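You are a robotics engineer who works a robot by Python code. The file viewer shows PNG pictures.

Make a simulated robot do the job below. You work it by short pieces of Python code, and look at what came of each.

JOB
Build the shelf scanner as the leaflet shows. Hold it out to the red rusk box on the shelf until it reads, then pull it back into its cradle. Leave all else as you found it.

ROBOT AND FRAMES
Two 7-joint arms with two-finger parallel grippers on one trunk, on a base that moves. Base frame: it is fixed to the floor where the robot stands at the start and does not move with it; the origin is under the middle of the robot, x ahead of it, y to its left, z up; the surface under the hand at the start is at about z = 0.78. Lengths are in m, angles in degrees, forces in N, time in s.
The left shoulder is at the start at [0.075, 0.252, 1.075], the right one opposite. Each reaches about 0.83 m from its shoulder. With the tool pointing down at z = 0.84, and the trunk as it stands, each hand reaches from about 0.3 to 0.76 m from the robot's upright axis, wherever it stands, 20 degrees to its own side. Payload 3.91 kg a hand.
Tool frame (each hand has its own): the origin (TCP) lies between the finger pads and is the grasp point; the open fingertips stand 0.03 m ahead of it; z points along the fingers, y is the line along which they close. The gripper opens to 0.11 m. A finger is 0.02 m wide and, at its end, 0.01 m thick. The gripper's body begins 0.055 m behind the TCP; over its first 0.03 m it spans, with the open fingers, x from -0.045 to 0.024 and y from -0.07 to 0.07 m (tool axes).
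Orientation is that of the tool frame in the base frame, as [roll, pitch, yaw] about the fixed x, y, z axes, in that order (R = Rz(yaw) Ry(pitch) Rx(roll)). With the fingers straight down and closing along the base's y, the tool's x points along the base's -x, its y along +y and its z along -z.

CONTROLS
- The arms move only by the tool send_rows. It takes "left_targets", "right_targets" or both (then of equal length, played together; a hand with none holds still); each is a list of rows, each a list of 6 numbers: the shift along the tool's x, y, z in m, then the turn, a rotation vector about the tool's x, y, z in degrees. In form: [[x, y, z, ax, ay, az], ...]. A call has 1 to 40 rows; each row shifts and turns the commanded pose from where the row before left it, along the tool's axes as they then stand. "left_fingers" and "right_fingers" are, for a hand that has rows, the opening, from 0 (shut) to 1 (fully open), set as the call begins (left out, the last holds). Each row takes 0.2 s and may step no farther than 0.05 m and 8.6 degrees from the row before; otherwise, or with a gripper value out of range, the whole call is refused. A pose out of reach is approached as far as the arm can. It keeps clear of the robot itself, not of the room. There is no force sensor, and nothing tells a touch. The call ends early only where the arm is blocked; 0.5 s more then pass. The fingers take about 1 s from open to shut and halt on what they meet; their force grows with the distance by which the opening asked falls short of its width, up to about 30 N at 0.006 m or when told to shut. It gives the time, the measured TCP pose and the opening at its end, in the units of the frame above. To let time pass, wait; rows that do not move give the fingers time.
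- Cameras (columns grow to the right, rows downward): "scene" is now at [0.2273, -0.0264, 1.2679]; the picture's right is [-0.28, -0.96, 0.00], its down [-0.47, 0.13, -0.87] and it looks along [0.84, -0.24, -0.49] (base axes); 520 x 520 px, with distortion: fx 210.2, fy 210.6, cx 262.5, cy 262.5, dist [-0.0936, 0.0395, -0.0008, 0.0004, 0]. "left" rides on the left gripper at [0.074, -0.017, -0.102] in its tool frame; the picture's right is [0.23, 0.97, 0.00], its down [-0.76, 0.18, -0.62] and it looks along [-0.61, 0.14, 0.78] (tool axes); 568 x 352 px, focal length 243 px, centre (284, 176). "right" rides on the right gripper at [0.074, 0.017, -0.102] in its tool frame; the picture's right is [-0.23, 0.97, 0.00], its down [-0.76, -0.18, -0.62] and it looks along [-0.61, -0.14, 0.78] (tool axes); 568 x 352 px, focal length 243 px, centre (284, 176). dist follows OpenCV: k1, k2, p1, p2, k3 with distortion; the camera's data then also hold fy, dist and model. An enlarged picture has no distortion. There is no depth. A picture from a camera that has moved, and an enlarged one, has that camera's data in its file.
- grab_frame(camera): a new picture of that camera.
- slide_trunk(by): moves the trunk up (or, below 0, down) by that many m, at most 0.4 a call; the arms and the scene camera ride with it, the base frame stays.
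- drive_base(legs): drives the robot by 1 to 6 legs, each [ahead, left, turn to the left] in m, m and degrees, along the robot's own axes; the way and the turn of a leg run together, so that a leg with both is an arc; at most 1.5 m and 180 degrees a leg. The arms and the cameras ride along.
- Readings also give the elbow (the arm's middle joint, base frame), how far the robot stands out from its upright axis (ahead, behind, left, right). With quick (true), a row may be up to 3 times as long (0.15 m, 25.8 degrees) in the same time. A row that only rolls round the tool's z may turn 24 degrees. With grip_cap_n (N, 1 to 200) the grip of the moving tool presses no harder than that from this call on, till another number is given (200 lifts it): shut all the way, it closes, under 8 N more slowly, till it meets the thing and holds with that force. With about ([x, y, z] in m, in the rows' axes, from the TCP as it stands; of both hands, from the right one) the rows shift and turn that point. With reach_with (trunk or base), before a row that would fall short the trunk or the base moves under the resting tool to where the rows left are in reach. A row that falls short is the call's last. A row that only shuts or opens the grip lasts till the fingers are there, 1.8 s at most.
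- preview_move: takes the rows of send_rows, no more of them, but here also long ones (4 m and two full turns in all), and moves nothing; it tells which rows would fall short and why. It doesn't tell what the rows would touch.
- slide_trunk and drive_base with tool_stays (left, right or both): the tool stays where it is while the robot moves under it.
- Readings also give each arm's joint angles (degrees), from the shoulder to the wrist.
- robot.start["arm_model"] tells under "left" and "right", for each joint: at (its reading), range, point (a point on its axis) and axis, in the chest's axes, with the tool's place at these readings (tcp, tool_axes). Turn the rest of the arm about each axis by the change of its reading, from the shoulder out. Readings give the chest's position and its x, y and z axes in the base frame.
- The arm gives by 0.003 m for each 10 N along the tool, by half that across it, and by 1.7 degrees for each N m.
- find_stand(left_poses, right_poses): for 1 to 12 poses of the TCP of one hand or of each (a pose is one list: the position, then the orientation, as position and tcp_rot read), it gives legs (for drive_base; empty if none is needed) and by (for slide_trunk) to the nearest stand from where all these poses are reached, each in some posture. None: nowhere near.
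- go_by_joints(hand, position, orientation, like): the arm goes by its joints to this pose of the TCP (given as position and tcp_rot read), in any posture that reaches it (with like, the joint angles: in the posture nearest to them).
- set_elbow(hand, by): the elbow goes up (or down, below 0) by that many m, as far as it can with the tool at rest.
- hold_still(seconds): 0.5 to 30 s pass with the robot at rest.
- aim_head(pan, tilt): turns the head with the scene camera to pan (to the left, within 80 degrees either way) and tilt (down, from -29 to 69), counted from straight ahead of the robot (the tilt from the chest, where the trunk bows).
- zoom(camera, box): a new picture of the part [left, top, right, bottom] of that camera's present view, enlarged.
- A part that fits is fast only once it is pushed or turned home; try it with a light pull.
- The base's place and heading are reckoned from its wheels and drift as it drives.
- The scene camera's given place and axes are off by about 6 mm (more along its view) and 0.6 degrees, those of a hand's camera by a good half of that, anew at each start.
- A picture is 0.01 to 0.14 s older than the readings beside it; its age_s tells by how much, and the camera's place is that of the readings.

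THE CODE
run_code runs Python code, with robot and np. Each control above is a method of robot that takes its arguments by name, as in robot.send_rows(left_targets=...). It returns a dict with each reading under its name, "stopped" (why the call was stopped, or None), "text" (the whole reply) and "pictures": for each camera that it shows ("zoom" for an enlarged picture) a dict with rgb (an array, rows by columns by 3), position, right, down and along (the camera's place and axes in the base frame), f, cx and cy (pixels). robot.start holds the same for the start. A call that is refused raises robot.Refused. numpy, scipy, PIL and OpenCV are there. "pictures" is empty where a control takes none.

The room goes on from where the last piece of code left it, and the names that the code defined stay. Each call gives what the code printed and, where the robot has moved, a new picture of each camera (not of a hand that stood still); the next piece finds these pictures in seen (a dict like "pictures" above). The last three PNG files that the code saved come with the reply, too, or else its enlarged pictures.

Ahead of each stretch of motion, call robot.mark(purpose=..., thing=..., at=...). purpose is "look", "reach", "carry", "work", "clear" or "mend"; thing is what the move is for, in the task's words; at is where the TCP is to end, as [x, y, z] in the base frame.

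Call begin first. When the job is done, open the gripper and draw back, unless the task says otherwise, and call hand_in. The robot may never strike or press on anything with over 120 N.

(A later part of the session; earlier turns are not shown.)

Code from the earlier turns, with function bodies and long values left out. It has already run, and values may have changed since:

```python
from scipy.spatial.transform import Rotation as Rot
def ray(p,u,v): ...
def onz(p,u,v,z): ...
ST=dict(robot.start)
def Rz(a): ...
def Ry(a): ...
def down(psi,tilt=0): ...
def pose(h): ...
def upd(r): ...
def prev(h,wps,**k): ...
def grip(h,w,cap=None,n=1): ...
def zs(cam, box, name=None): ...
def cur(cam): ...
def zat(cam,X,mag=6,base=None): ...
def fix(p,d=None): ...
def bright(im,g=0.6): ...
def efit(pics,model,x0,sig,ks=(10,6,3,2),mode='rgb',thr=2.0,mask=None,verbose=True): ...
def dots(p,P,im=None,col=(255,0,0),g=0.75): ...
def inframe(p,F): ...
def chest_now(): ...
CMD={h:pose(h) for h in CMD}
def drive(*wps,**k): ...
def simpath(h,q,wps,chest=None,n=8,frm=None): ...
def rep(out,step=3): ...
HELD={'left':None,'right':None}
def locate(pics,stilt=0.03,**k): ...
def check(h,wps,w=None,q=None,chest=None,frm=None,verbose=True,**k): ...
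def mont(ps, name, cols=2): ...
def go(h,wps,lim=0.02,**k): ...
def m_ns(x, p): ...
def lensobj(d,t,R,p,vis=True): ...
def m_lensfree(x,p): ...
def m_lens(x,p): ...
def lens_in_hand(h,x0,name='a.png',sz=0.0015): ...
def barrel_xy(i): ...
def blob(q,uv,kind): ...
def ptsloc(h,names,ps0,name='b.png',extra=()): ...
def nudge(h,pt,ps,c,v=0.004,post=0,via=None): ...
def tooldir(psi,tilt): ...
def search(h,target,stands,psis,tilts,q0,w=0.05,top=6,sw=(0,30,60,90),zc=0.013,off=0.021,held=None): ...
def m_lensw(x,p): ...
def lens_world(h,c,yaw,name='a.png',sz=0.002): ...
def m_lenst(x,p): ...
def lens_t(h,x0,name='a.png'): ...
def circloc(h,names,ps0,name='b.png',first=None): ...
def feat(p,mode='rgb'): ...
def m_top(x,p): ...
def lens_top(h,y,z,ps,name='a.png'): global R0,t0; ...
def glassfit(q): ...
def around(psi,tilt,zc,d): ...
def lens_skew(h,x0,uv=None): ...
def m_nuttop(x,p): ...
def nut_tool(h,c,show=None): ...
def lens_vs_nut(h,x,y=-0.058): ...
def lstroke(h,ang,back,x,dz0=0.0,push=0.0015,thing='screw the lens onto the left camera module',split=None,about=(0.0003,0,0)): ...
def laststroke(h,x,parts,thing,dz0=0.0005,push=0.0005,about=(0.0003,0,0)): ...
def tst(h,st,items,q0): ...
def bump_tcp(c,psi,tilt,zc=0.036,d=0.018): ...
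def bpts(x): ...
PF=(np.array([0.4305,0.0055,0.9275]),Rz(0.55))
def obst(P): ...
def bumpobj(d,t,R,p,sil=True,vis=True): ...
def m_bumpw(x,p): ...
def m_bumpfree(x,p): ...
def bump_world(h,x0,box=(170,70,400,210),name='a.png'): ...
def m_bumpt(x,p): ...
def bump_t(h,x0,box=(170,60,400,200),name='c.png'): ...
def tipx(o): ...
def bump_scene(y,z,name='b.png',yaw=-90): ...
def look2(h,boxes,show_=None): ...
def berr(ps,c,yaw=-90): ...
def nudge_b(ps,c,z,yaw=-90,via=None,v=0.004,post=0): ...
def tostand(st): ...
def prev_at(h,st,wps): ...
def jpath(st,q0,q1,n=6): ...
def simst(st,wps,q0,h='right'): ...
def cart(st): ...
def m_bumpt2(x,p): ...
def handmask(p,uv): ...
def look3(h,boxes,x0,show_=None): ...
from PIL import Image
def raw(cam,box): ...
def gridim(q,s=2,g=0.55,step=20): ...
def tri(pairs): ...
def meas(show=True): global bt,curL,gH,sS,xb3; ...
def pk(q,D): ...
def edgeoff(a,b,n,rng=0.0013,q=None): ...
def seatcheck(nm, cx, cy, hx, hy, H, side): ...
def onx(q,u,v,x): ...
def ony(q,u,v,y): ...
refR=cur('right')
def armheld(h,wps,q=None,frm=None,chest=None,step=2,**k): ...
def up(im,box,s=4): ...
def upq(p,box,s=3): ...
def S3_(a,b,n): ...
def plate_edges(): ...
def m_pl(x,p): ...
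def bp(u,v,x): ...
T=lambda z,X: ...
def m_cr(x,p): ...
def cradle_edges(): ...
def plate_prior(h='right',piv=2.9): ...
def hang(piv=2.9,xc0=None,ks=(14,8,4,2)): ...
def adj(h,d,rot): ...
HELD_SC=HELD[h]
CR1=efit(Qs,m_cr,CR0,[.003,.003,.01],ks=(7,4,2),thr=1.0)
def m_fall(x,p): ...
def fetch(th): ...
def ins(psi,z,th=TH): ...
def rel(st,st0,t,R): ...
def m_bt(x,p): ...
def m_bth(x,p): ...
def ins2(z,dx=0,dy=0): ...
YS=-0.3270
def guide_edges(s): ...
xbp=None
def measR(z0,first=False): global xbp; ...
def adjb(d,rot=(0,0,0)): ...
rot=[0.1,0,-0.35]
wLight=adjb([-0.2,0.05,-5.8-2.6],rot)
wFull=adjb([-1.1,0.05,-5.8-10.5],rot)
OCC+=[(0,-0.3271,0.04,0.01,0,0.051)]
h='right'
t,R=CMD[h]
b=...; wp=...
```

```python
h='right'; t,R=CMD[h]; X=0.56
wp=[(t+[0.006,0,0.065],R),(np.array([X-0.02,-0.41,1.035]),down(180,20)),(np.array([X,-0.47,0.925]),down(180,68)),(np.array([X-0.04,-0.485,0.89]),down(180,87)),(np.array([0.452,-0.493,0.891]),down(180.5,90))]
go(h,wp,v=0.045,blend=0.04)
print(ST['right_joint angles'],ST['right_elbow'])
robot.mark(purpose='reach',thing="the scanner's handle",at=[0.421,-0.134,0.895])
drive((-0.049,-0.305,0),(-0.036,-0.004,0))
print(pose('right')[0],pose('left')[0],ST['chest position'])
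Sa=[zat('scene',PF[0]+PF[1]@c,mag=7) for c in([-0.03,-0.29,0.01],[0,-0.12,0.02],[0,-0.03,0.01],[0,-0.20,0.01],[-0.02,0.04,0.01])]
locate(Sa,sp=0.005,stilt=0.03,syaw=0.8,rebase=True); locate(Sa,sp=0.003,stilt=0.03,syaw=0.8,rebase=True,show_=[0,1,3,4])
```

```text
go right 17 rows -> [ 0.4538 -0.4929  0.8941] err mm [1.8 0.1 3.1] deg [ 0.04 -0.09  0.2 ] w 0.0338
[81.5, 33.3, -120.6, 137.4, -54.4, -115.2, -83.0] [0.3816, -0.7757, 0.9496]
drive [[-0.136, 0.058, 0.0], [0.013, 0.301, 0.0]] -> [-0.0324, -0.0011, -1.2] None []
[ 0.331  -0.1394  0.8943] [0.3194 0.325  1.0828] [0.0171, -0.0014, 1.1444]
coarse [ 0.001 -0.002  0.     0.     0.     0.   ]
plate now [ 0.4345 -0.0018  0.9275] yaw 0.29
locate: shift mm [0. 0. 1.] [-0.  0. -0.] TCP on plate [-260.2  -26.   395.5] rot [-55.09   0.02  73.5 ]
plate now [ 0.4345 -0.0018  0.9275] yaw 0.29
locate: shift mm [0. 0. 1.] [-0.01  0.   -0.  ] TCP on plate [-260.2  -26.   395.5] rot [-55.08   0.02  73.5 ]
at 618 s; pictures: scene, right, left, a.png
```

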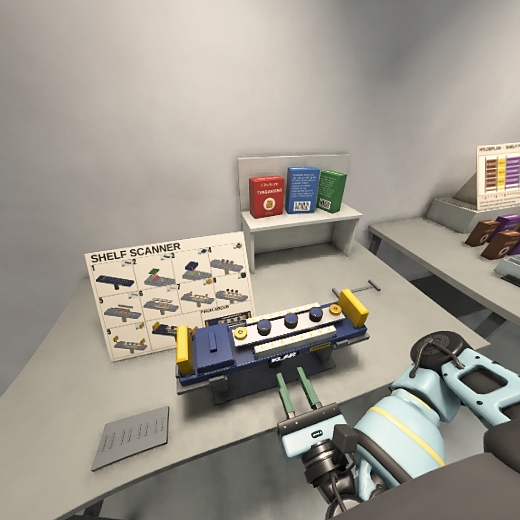

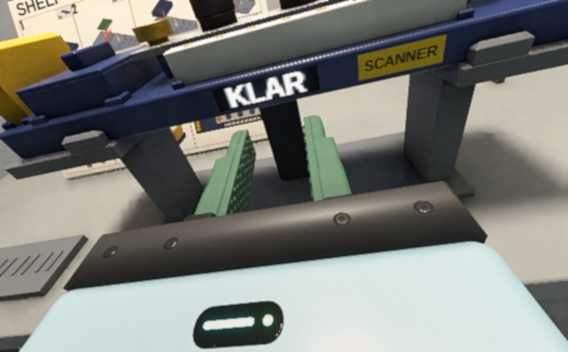

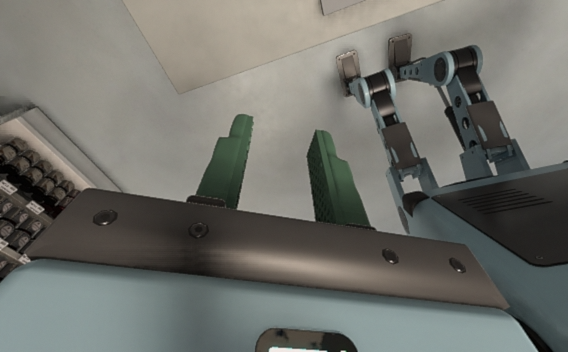

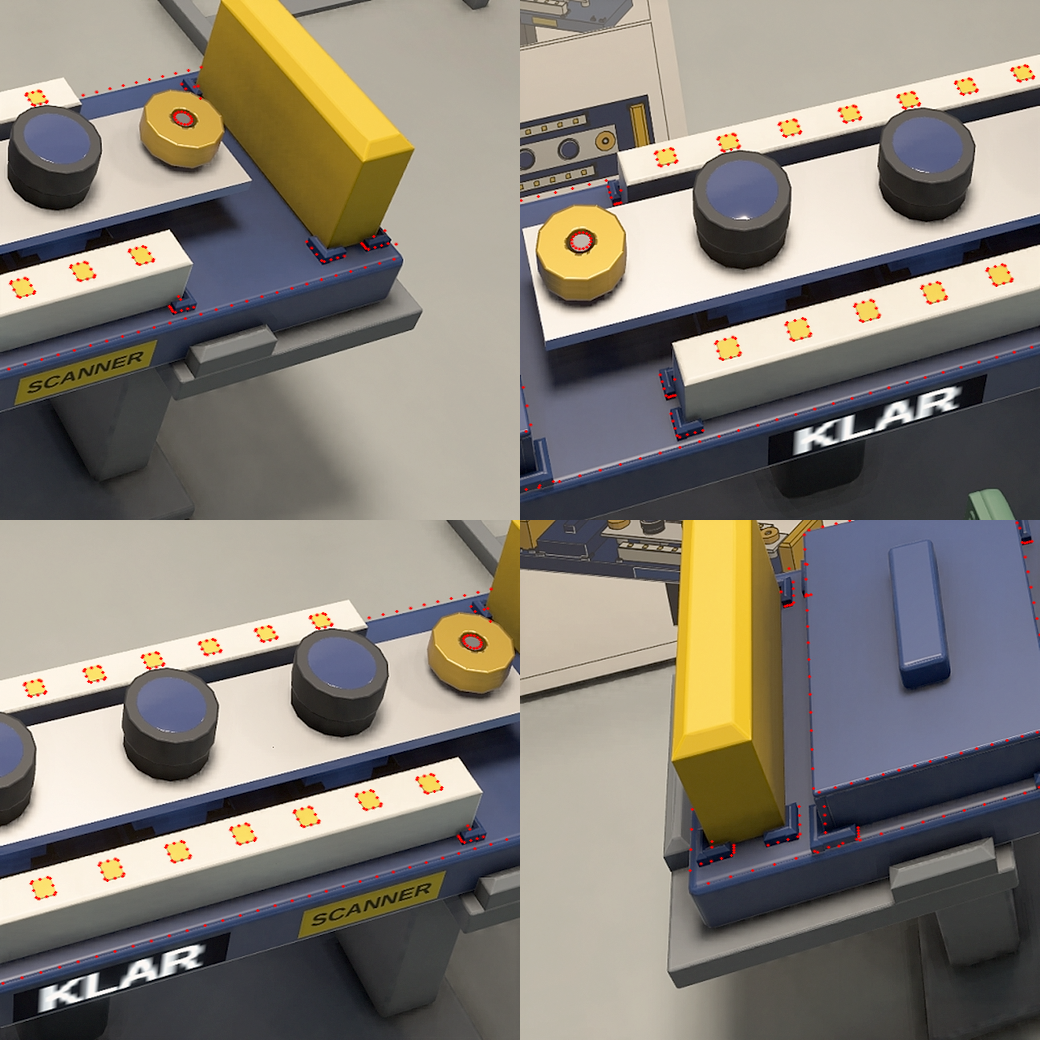

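```python
h='right'
rD=zs('right',[195,40,385,195]); gridim(rD,g=0.5).save('b.png'); rP=inframe(rD,PF)
t,R=pose(h); print('TCP on plate',(PF[1].T@(t-PF[0])*1000).round(1), Rot.from_matrix(PF[1].T@R@down(180,90).T).as_rotvec(degrees=True).round(2))
Qs=[inframe(p,PF) for p in (Sa[0],Sa[4])]; CR0=efit(Qs,m_cr,CR1,[.003,.003,.01],ks=(7,4,2),thr=1.0)
rb=fix(zs('scene',[240,160,310,230])); gridim(rb,g=0.7).save('a.png')
```

```text
TCP on plate [-104.2 -137.1  -33.2] [ 0.02 -0.1  -0.39]
efit n 160 med px 0.56 x [ 0.0009 -0.1356  0.0013]
at 618 s; pictures: b.png, a.png
```

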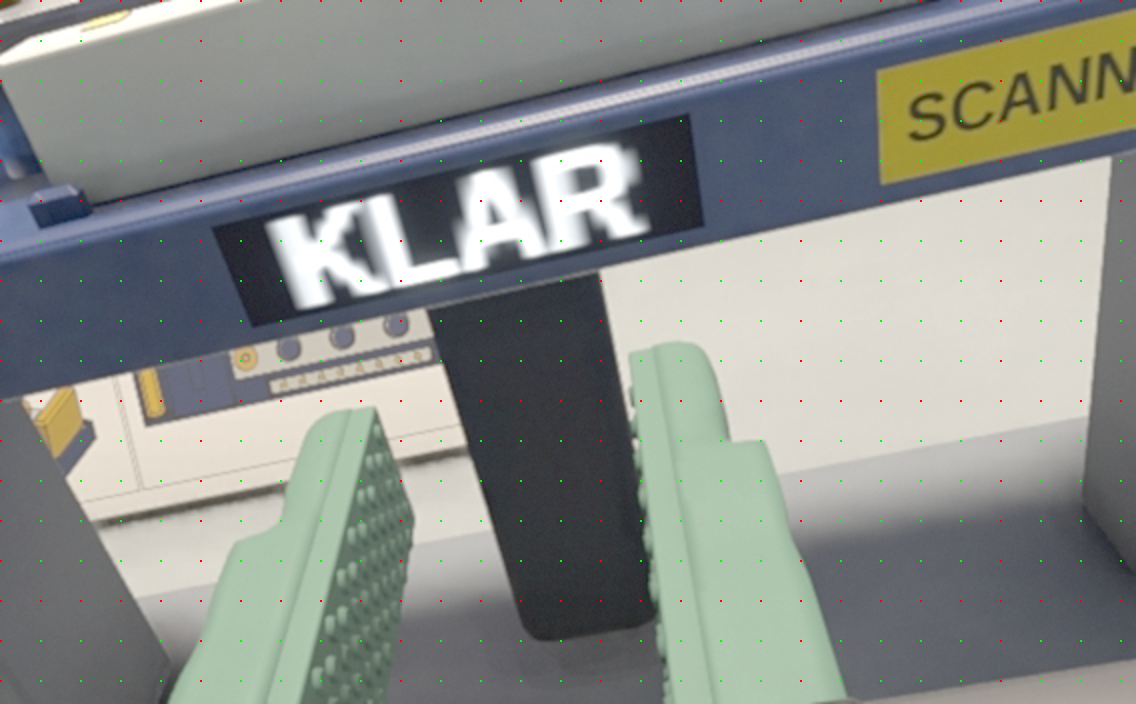

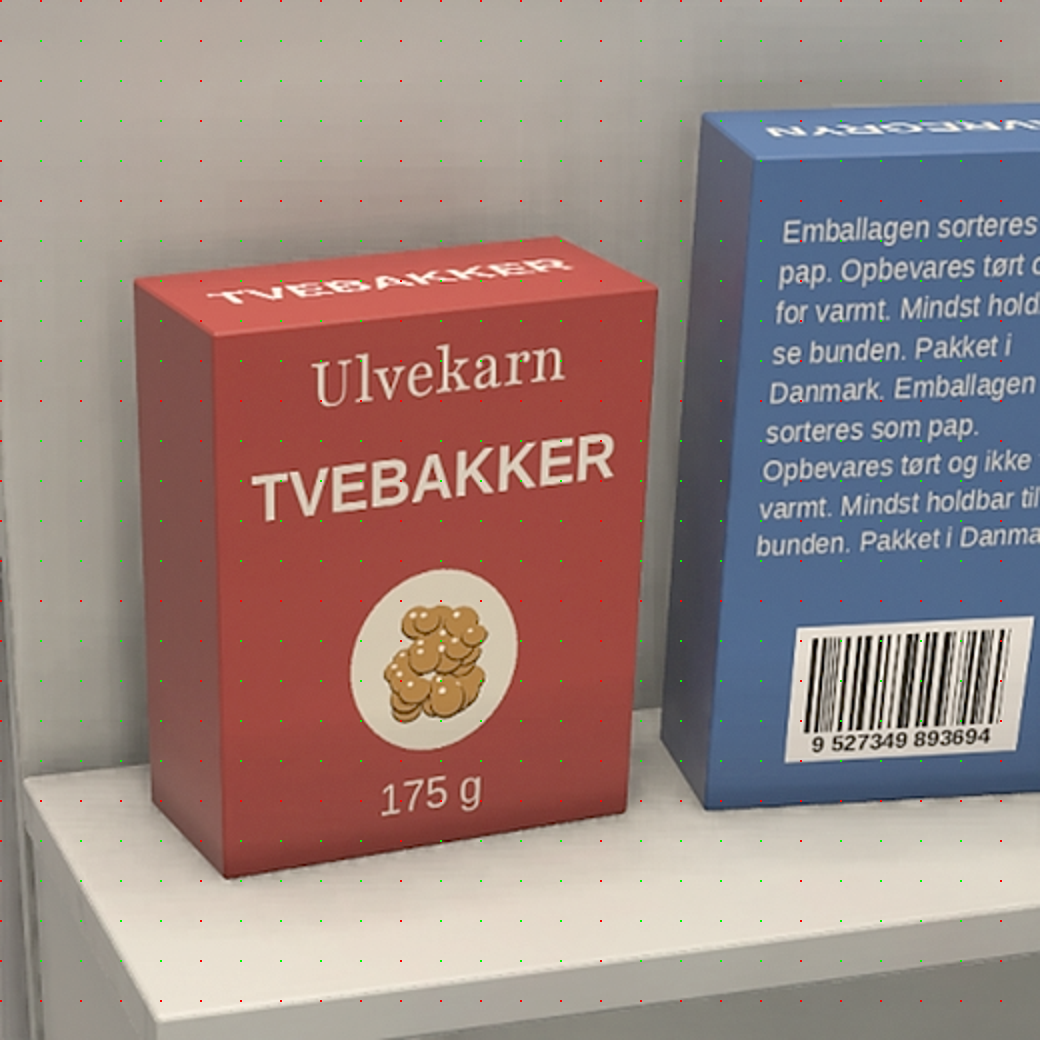

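```python
print([onx(rP,u,v,-0.0502) for u,v in((212,228),(690,114),(252,327),(704,226),(876,70),(881,185))])
for k,(u,v) in {'front left':(226,879),'front right':(625,812),'back left':(152,801)}.items(): print(k,onz(rb,u/2-.5,v/2-.5,0.986).round(4))
bl=onz(rb,226/2-.5,879/2-.5,0.986); br=onz(rb,625/2-.5,812/2-.5,0.986); o,d=ray(rb,214/2-.5,335/2-.5); print('top',o+d*(bl[0]-o[0])/d[0])
BOXC=(bl+br)/2; print(BOXC, np.degrees(np.arctan2(*(bl-br)[:2]*[-1,1])))
```

```text
[array([-50.2, -98.4,  -2.1]), array([ -50.2, -168.5,   -2. ]), array([-50.2, -98.3, -17.7]), array([ -50.2, -168.4,  -17.7]), array([ -50.2, -193.5,   -2.1]), array([ -50.2, -193.6,  -17.5])]
front left [ 0.9212 -0.217   0.986 ]
front right [ 0.9349 -0.3384  0.986 ]
back left [ 0.9805 -0.2104  0.986 ]
top [ 0.9212 -0.2169  1.1288]
[ 0.9281 -0.2777  0.986 ] 6.479893038400237
at 618 s; pictures: none, as the robot has not moved
```

```python
h='right'
print('shelf corner',onz(rb,157/2-.5,1020/2-.5,0.986))
t,R=CMD[h]; R2=Rz(0.3)@R
tg=t+PF[1]@[0.093,0.0028,0.0040]
go(h,[(t+PF[1]@[0.03,0.0028,-0.0005],R2),(t+PF[1]@[0.087,0.0028,0.0],R2),(tg,R2)],v=0.022,blend=0.004,f=0.06,cap=200)
grip(h,0.0,cap=200)
GR=(CMD[h][0].copy(),CMD[h][1].copy()); GRm=pose(h); print(GR[0],GRm[0],ST['right_joint angles'])
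refR2=cur('right'); mont([bright(refR['rgb'],0.6),bright(refR2['rgb'],0.6)],'a.png')
t,R=GRm; HELD[h]=(HELD_SC[0],R.T@(PF[0]-t),R.T@PF[1])
OUT=[(GR[0]+[0,0,0.035],GR[1]),(np.array([0.462,-0.155,0.985]),down(180,72)),(np.array([0.52,-0.205,1.08]),down(180,35)),(np.array([0.56,-0.243,1.115]),down(180,3)),(np.array([0.60,-0.245,1.11]),down(180,-5))]
prev(h,OUT,frm=CMD[h],v=0.03,w=5,blend=0.04); b=check(h,OUT,blend=0.04); qe=armheld(h,OUT,step=4)
```

```text
shelf corner [ 0.8422 -0.1787  0.986 ]
go right 6 rows -> [ 0.4224 -0.1369  0.8944] err mm [-1.6 -0.8 -3.9] deg [-0.08  0.29 -0.  ] w 0.0597
grip right 0.0337 [0.4264, -0.1364, 0.8947] None
[ 0.424  -0.1361  0.8983] [ 0.4264 -0.1364  0.8947] [79.4, 37.7, -103.0, 127.8, -45.4, -95.6, -82.5]
22 rows: every row is in reach
right ik err 0.000 end q [ 127   21  -76   48   88 -114 -152] | hand-scanner 0.000, arm-scanner 0.004, hand-leaf 0.033, hand-table 0.059
[ 0.424 -0.136  0.923] e0.000 [  81   38 -101  132  -43  -97  -85] elb [ 0.25 -0.44  0.97] to scanner 0.062 to cradle 0.052
[ 0.46  -0.155  0.983] e0.000 [ 92  43 -86 139  -5 -94 -94] elb [ 0.27 -0.46  1.02] to scanner 0.074 to cradle 0.073
[ 0.491 -0.18   1.033] e0.000 [ 103   45  -72  132   35  -92 -104] elb [ 0.28 -0.48  1.08] to scanner 0.086 to cradle 0.135
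[ 0.522 -0.208  1.08 ] e0.000 [ 112   43  -65  113   63  -97 -118] elb [ 0.29 -0.46  1.12] to scanner 0.085 to cradle 0.181
[ 0.546 -0.229  1.103] e0.000 [ 118   36  -64   91   79 -107 -131] elb [ 0.31 -0.43  1.15] to scanner 0.077 to cradle 0.192
[ 0.6   -0.245  1.11 ] e0.000 [ 127   21  -76   48   88 -114 -152] elb [ 0.34 -0.35  1.2 ] to scanner 0.075 to cradle 0.223
at 621 s; pictures: scene, right, a.png
```

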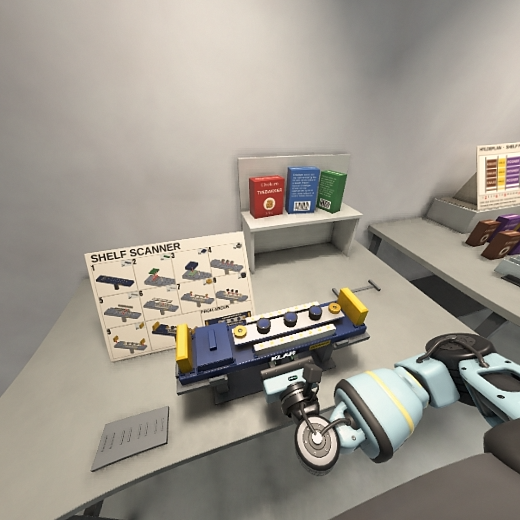

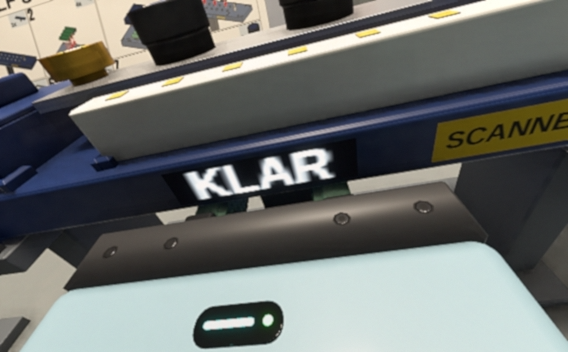

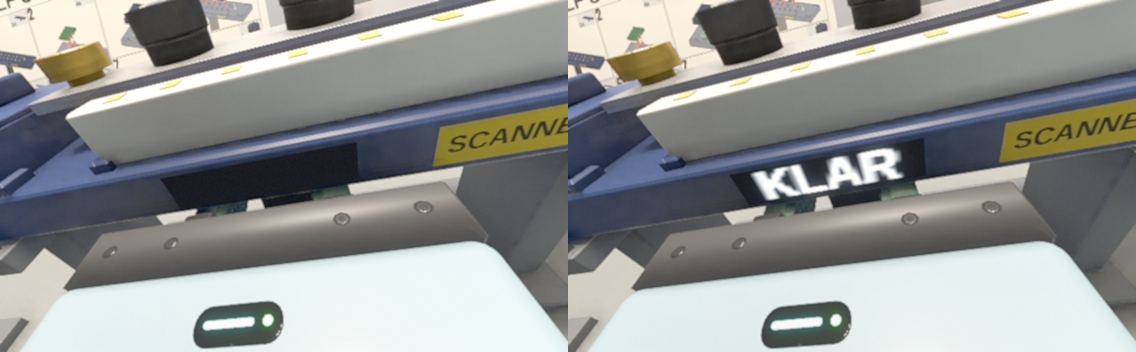

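```python
h='right'
robot.mark(purpose='carry',thing='the scanner to the red rusk box',at=[0.60,-0.245,1.11])
OUT[0]=(GR[0]+[0,0,0.042],GR[1])
go(h,OUT,v=0.026,w=5,blend=0.04,post=5)
print(ST['right_joint angles'],ST['right_elbow'],ST['chest position'])
r=cur('right'); mont([bright(refR2['rgb'],0.6),bright(r['rgb'],0.6)],'a.png')
Image.fromarray(bright(zs('scene',[150,120,400,370])['rgb'],0.8)).resize((1040,1040),Image.BICUBIC).save('b.png')
```

```text
go right 27 rows -> [ 0.5997 -0.2454  1.1084] err mm [-0.3 -0.4 -1.6] deg [ 0.2  -0.2  -0.02] w 0.0337
[124.8, 20.6, -76.0, 48.2, 87.2, -112.5, -152.4] [0.3402, -0.3478, 1.2058] [0.014, -0.0021, 1.1546]
at 629 s; pictures: scene, right, a.png, b.png
```

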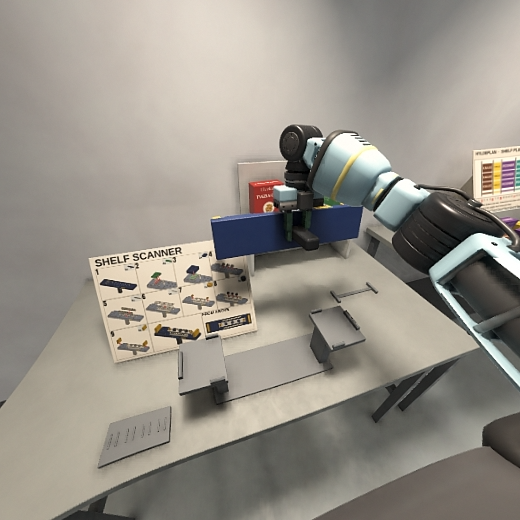

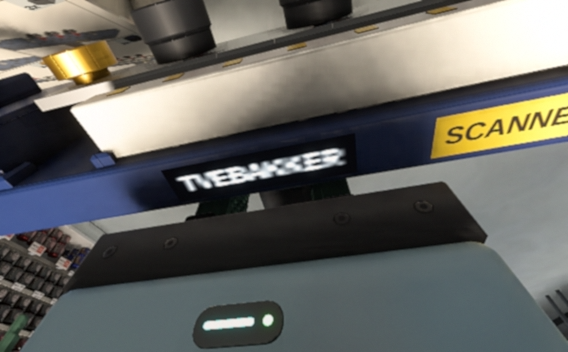

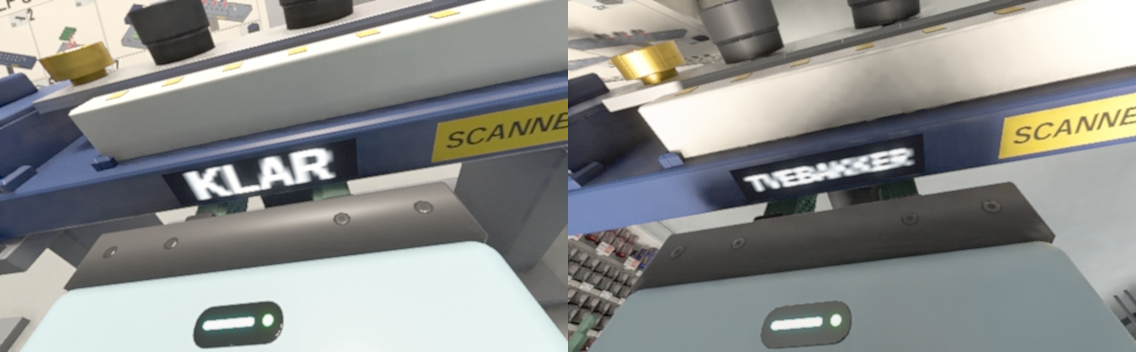

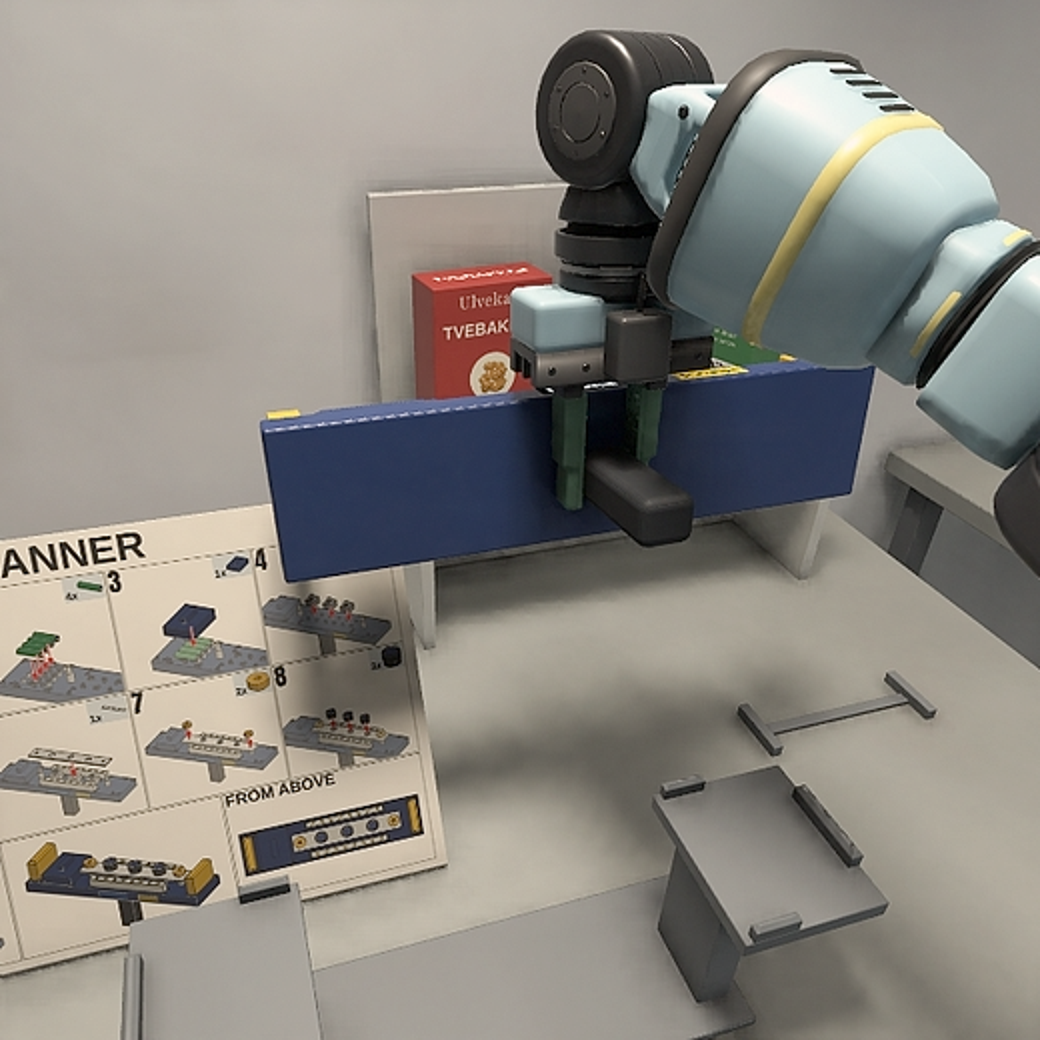

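```python
h='right'
Image.fromarray(bright(zs('right',[150,120,380,215])['rgb'],0.8)).save('b.png')
robot.mark(purpose='carry',thing='the scanner back into its cradle',at=[float(v) for v in GRm[0]])
Rh=Ry(-1.8)@GR[1]; th_=np.array([0.4235,-0.1372,0.8947])
BACK=OUT[-2:0:-1]+[(th_+[0,0,0.042],Rh),(th_+[0,0,0.018],Rh)]
go(h,BACK,v=0.028,w=5,blend=0.04)
eH,aH=hang(piv=2.0)
```

```text
go right 22 rows -> [ 0.4239 -0.1386  0.9091] err mm [ 0.4 -1.4 -3.6] deg [0.06 0.1  0.2 ] w 0.0337
efit n 160 med px 0.59 x [ 0.0003 -0.1358  0.001 ]
efit n 539 med px 1.07 x [-0.0023 -0.003   0.0154 -0.0007  0.0179 -0.0129]
prior [-2.4 -2.2 14.7] [0.17 0.24 0.2 ] | plate over the cradle middle mm [-2.6 -3.2 15.4] roll pitch yaw [-0.04  1.03 -0.8 ]
at 634 s; pictures: scene, right, b.png, a.png
```

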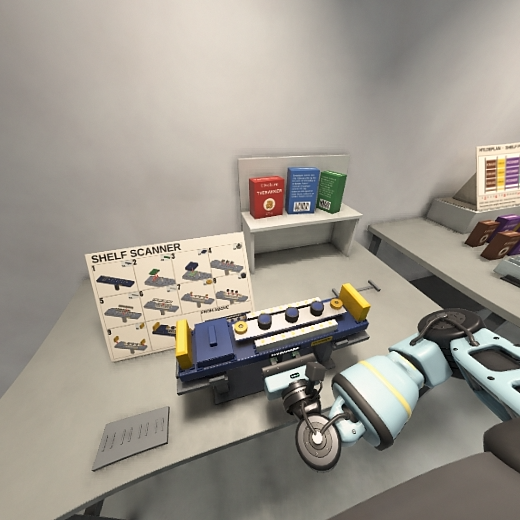

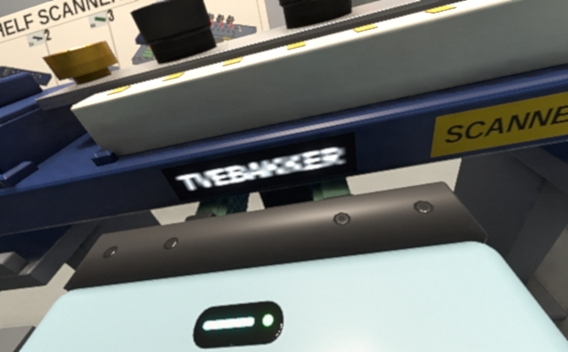

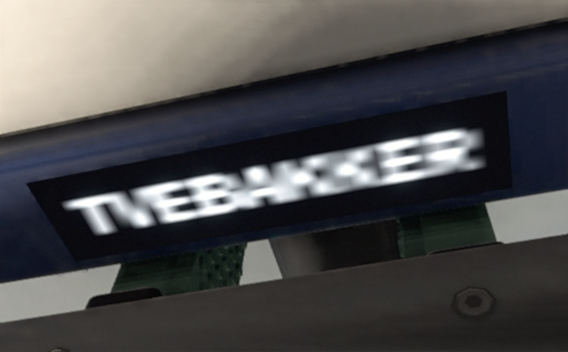

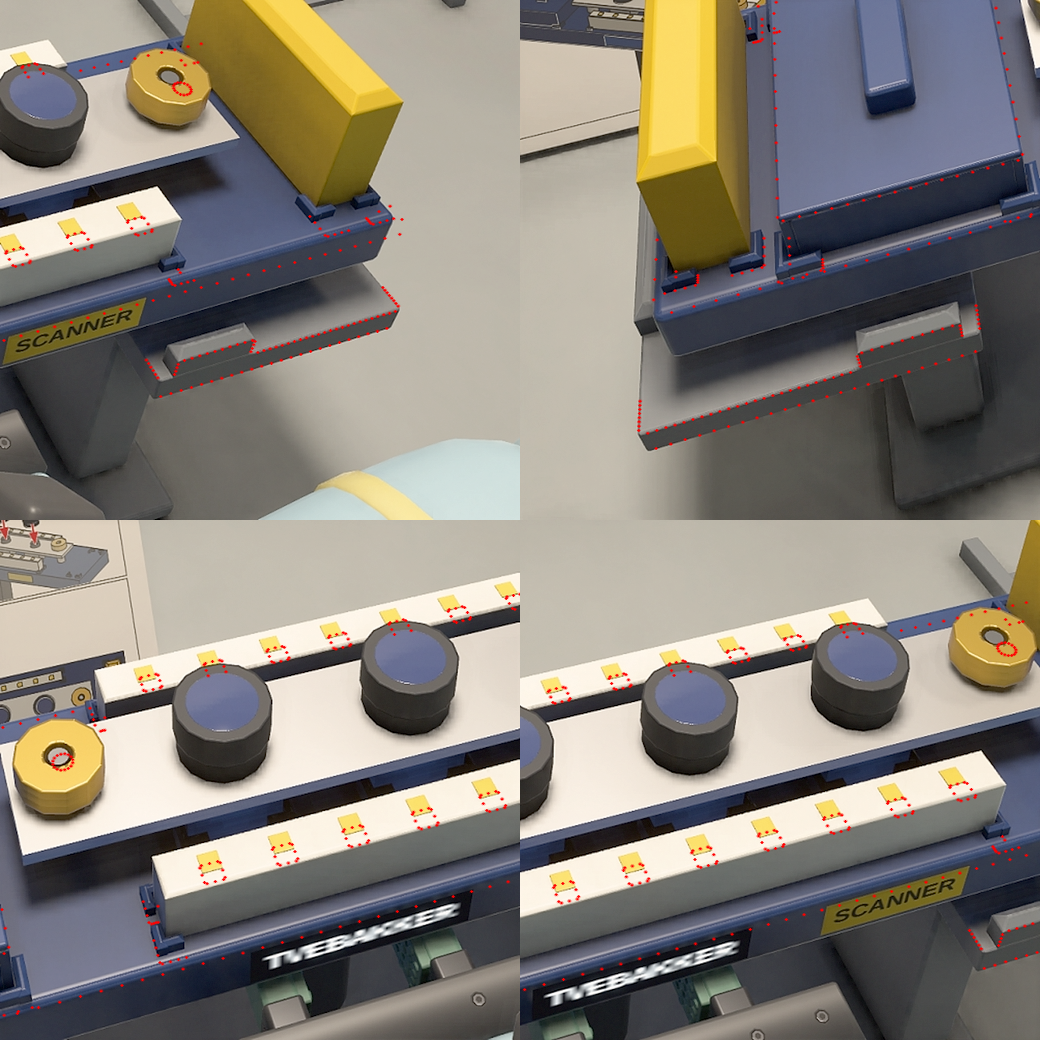

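```python
_pp=plate_prior
def plate_prior(h='right',piv=2.9): return _pp(h,piv)+np.r_[OFFS,0,0,0]
for OFFS in ([0.003,0.001,0],[0.0045,0.002,0]):
    eH,aH=hang(piv=2.4,ks=(10,7,4,2))
```

```text
efit n 160 med px 0.59 x [ 0.0003 -0.1358  0.001 ]
efit n 660 med px 0.54 x [ 0.0026 -0.0023  0.0154  0.0035  0.0069  0.0061]
prior [ 0.7 -1.2 14.7] [0.17 0.64 0.2 ] | plate over the cradle middle mm [ 2.3 -2.5 15.4] roll pitch yaw [0.2  0.39 0.29]
efit n 160 med px 0.58 x [ 0.0003 -0.1358  0.001 ]
efit n 648 med px 0.54 x [ 0.0026 -0.0023  0.0154  0.0039  0.007   0.0063]
prior [ 2.2 -0.2 14.7] [0.17 0.64 0.2 ] | plate over the cradle middle mm [ 2.3 -2.5 15.4] roll pitch yaw [0.22 0.4  0.3 ]
at 634 s; pictures: a.png
```

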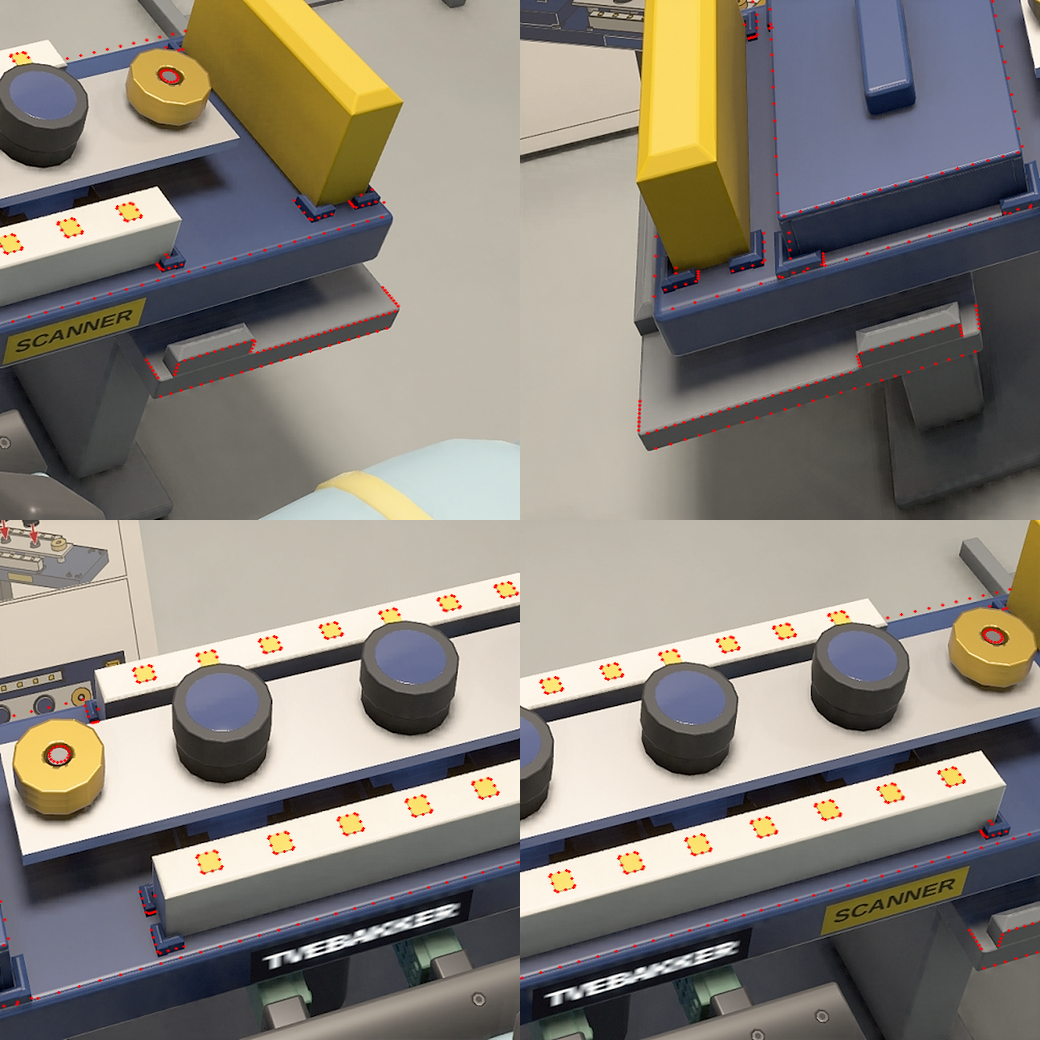

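```python
h='right'
rot=[-0.1,-0.5,-0.3]
go(h,[adj(h,[-0.8,2.3,-2],rot),adj(h,[-0.8,2.3,-12],rot)],v=0.005,w=2,blend=0.001)
OFFS=[0.0045,0.0005,0]; eH,aH=hang(piv=2.4,ks=(10,7,4,2))
```

```text
go right 4 rows -> [ 0.4231 -0.1361  0.8986] err mm [ 0.3 -1.2 -2. ] deg [0.2 0.2 0.1] w 0.0337
efit n 160 med px 0.60 x [ 0.0004 -0.1358  0.0014]
efit n 674 med px 0.60 x [ 0.0018  0.0005  0.0038  0.005  -0.0008  0.0002]
prior [1.3 0.8 4.2] [ 0.2   0.24 -0.19] | plate over the cradle middle mm [1.4 0.3 3.8] roll pitch yaw [ 0.29 -0.05 -0.07]
at 635 s; pictures: scene, right, a.png
```

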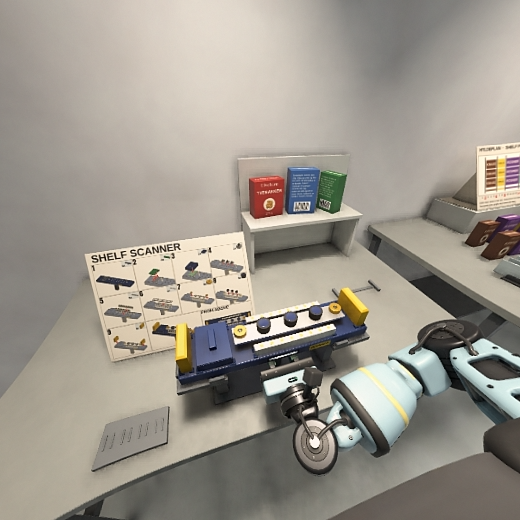

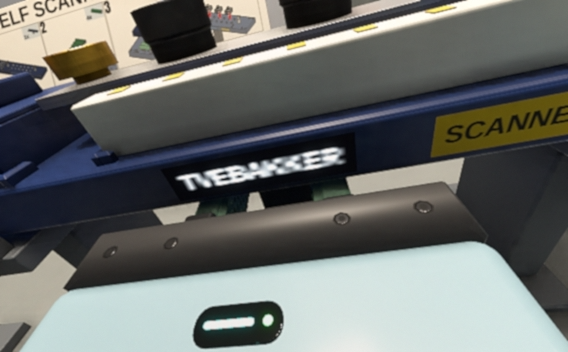

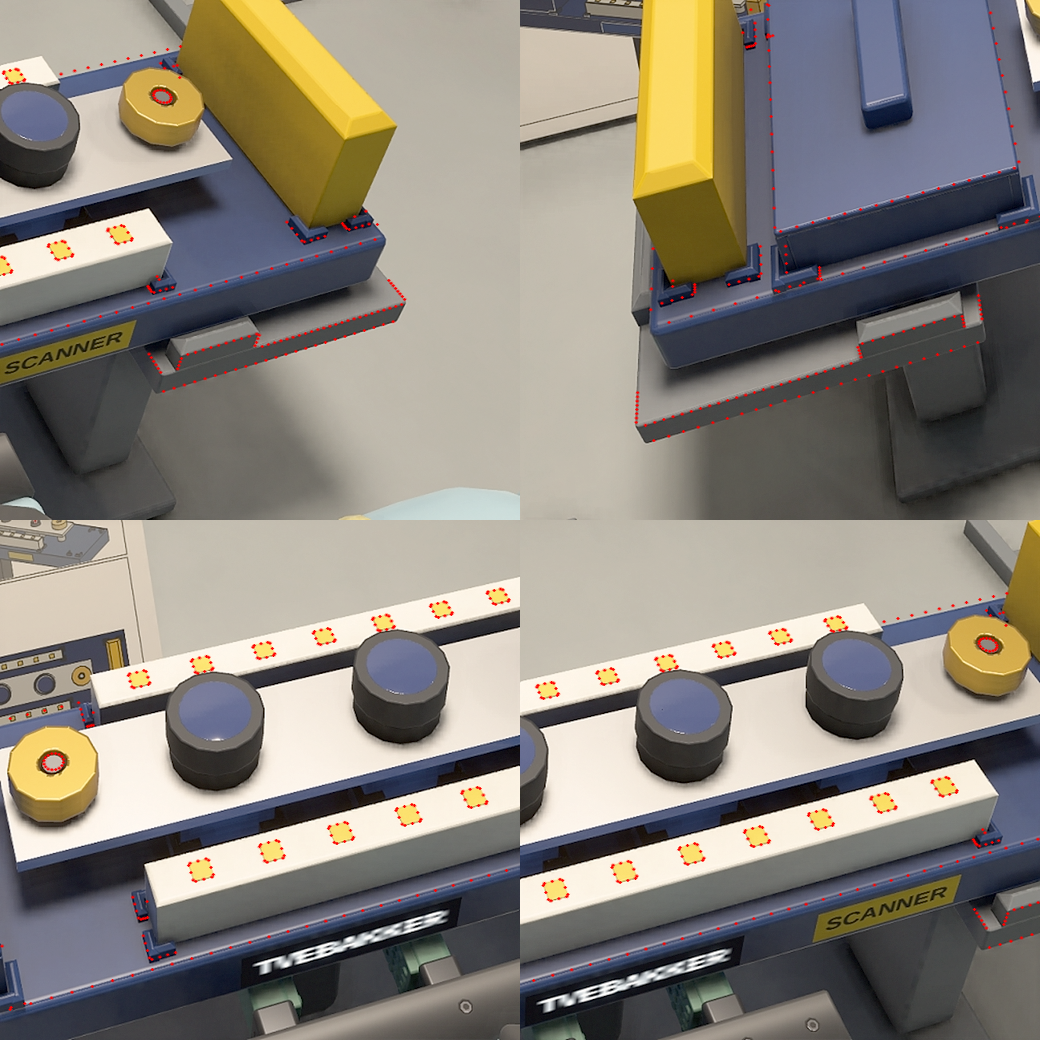

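```python
h='right'
go(h,[adj(h,[-0.2,0,-5.3],[-0.2,0,0])],v=0.003)
robot.mark(purpose='clear',thing="the scanner's handle",at=[0.25,-0.137,0.889])
grip(h,0.06,cap=200); HELD[h]=None
t,R=CMD[h]
go(h,[(t+[-0.008,0,-0.004],R),(np.array([0.33,-0.137,0.889]),down(180.3,90))],v=0.03,blend=0.004)
r=upd(robot.drive_base(legs=[[-0.08,0,0]])); print(r['stopped'],ST['robot x, y, heading'])
for k in CMD: CMD[k]=pose(k)
Sa=[zat('scene',PF[0]+PF[1]@c,mag=7) for c in([-0.03,-0.29,0.01],[0,-0.12,0.02],[0,-0.03,0.01],[0,-0.20,0.01],[-0.02,0.04,0.01])]
locate(Sa,sp=0.005,stilt=0.03,syaw=0.8,rebase=True); locate(Sa,sp=0.003,stilt=0.1,syaw=0.8,rebase=True)
Qs=[inframe(p,PF) for p in (Sa[0],Sa[4])]; CR2=efit(Qs,m_cr,CR0,[.003,.003,.01],ks=(7,4,2),thr=1.0)
mont([dots(q,m_cr(CR2,q)[0],g=0.7) for q in Qs],'a.png')
Image.fromarray(bright(zs('scene',[80,130,400,450])['rgb'],0.85)).resize((1040,1040),Image.BICUBIC).save('b.png')
```

```text
go right 3 rows -> [ 0.4217 -0.1352  0.8942] err mm [-0.9 -0.3 -1.1] deg [ 0.32 -0.3   0.3 ] w 0.0337
grip right 0.0596 [0.4219, -0.1352, 0.8941] None
go right 5 rows -> [ 0.3313 -0.1356  0.8855] err mm [ 1.3  1.4 -3.5] deg [-0.04 -0.3  -0.2 ] w 0.0596
None [-0.1131, -0.0007, -1.1]
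coarse [0. 0. 0. 0. 0. 0.]
plate now [ 0.4345 -0.0018  0.9275] yaw 0.29
locate: shift mm [-0.  0.  0.] [0. 0. 0.] TCP on plate [-342.8  -23.9  396.6] rot [-55.14  -0.01  73.59]
plate now [ 0.4352 -0.0016  0.9275] yaw 0.15
locate: shift mm [-0.   0.   0.3] [ 0.01 -0.01  0.  ] TCP on plate [-343.4  -24.9  396.9] rot [-55.15  -0.02  73.73]
efit n 160 med px 0.69 x [ 0.0005 -0.1359  0.0025]
at 639 s; pictures: scene, right, left, a.png, b.png
```

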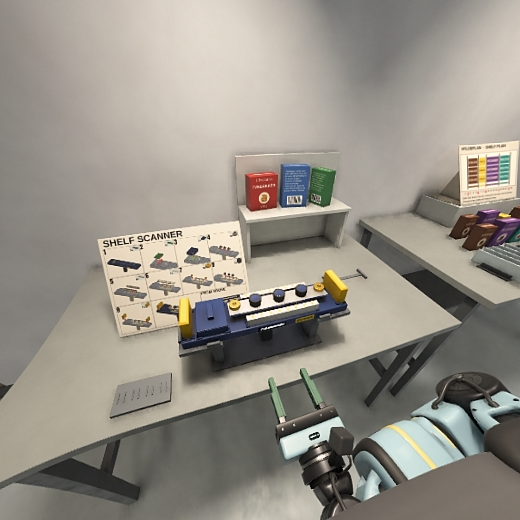

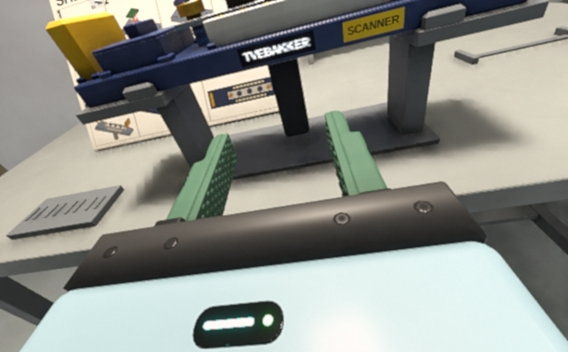

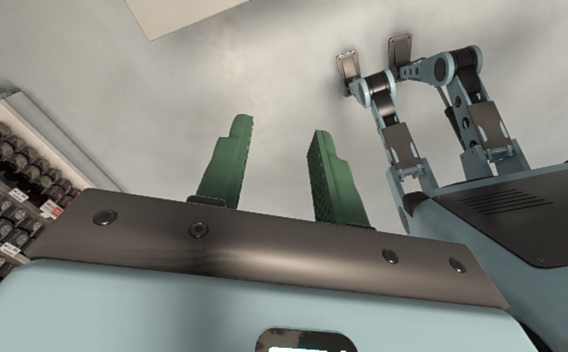

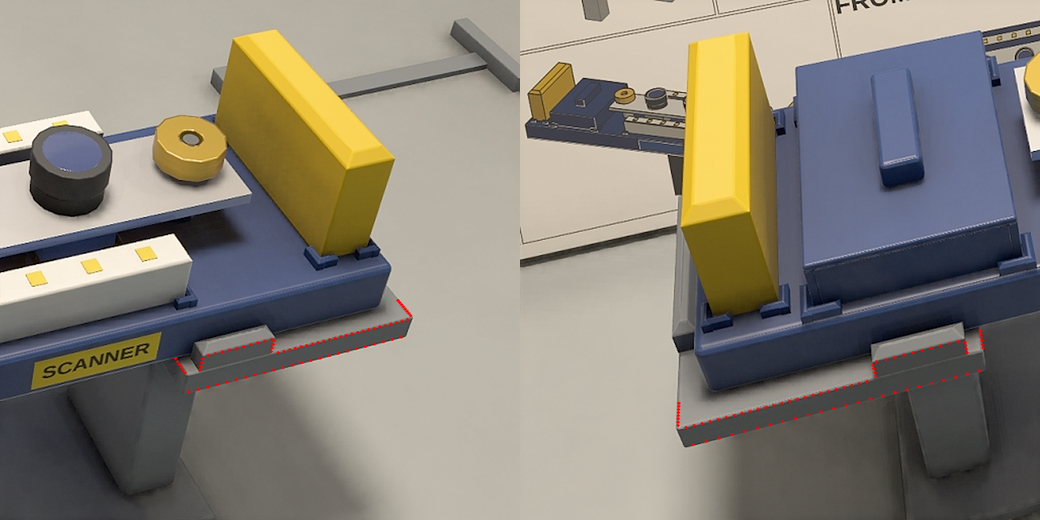

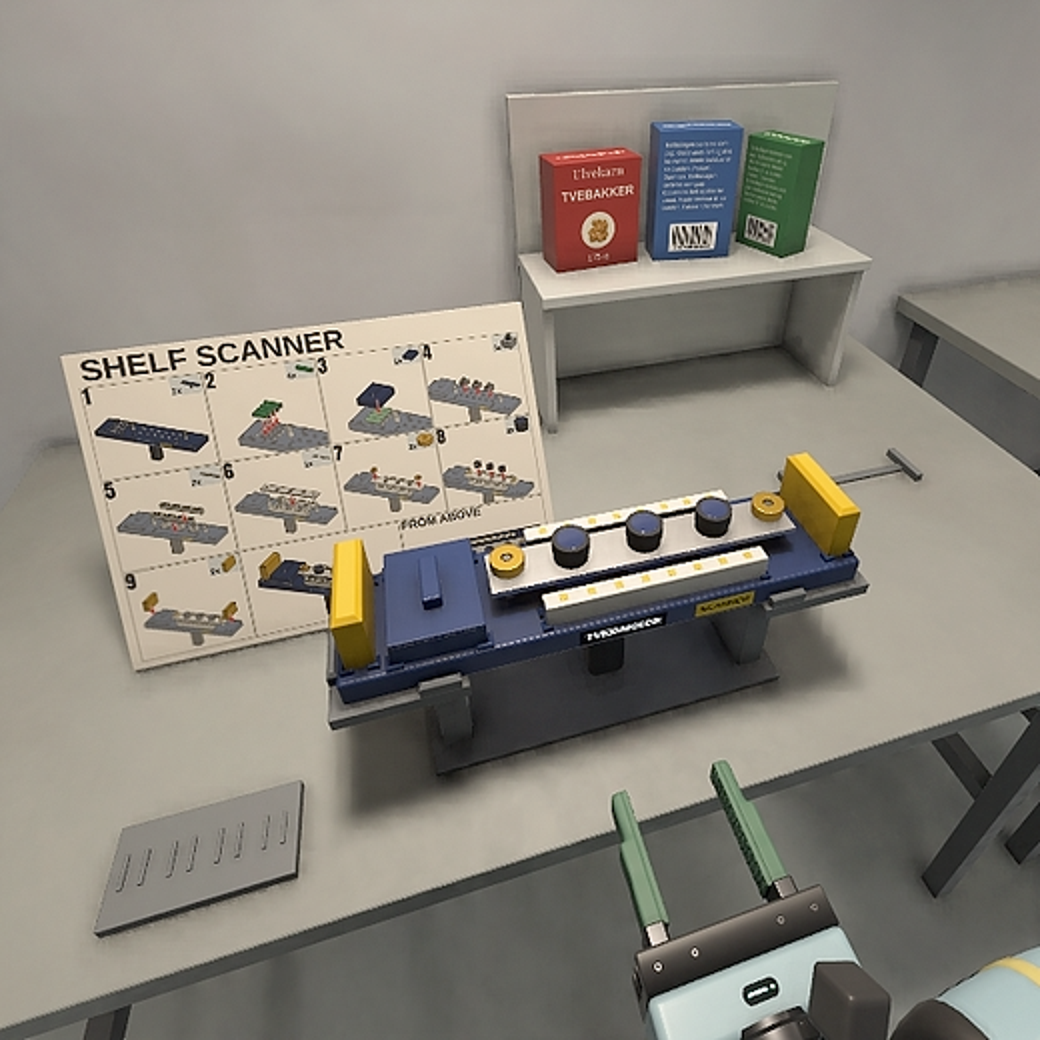

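Request:
hand_in()

```text
Handed in.
```

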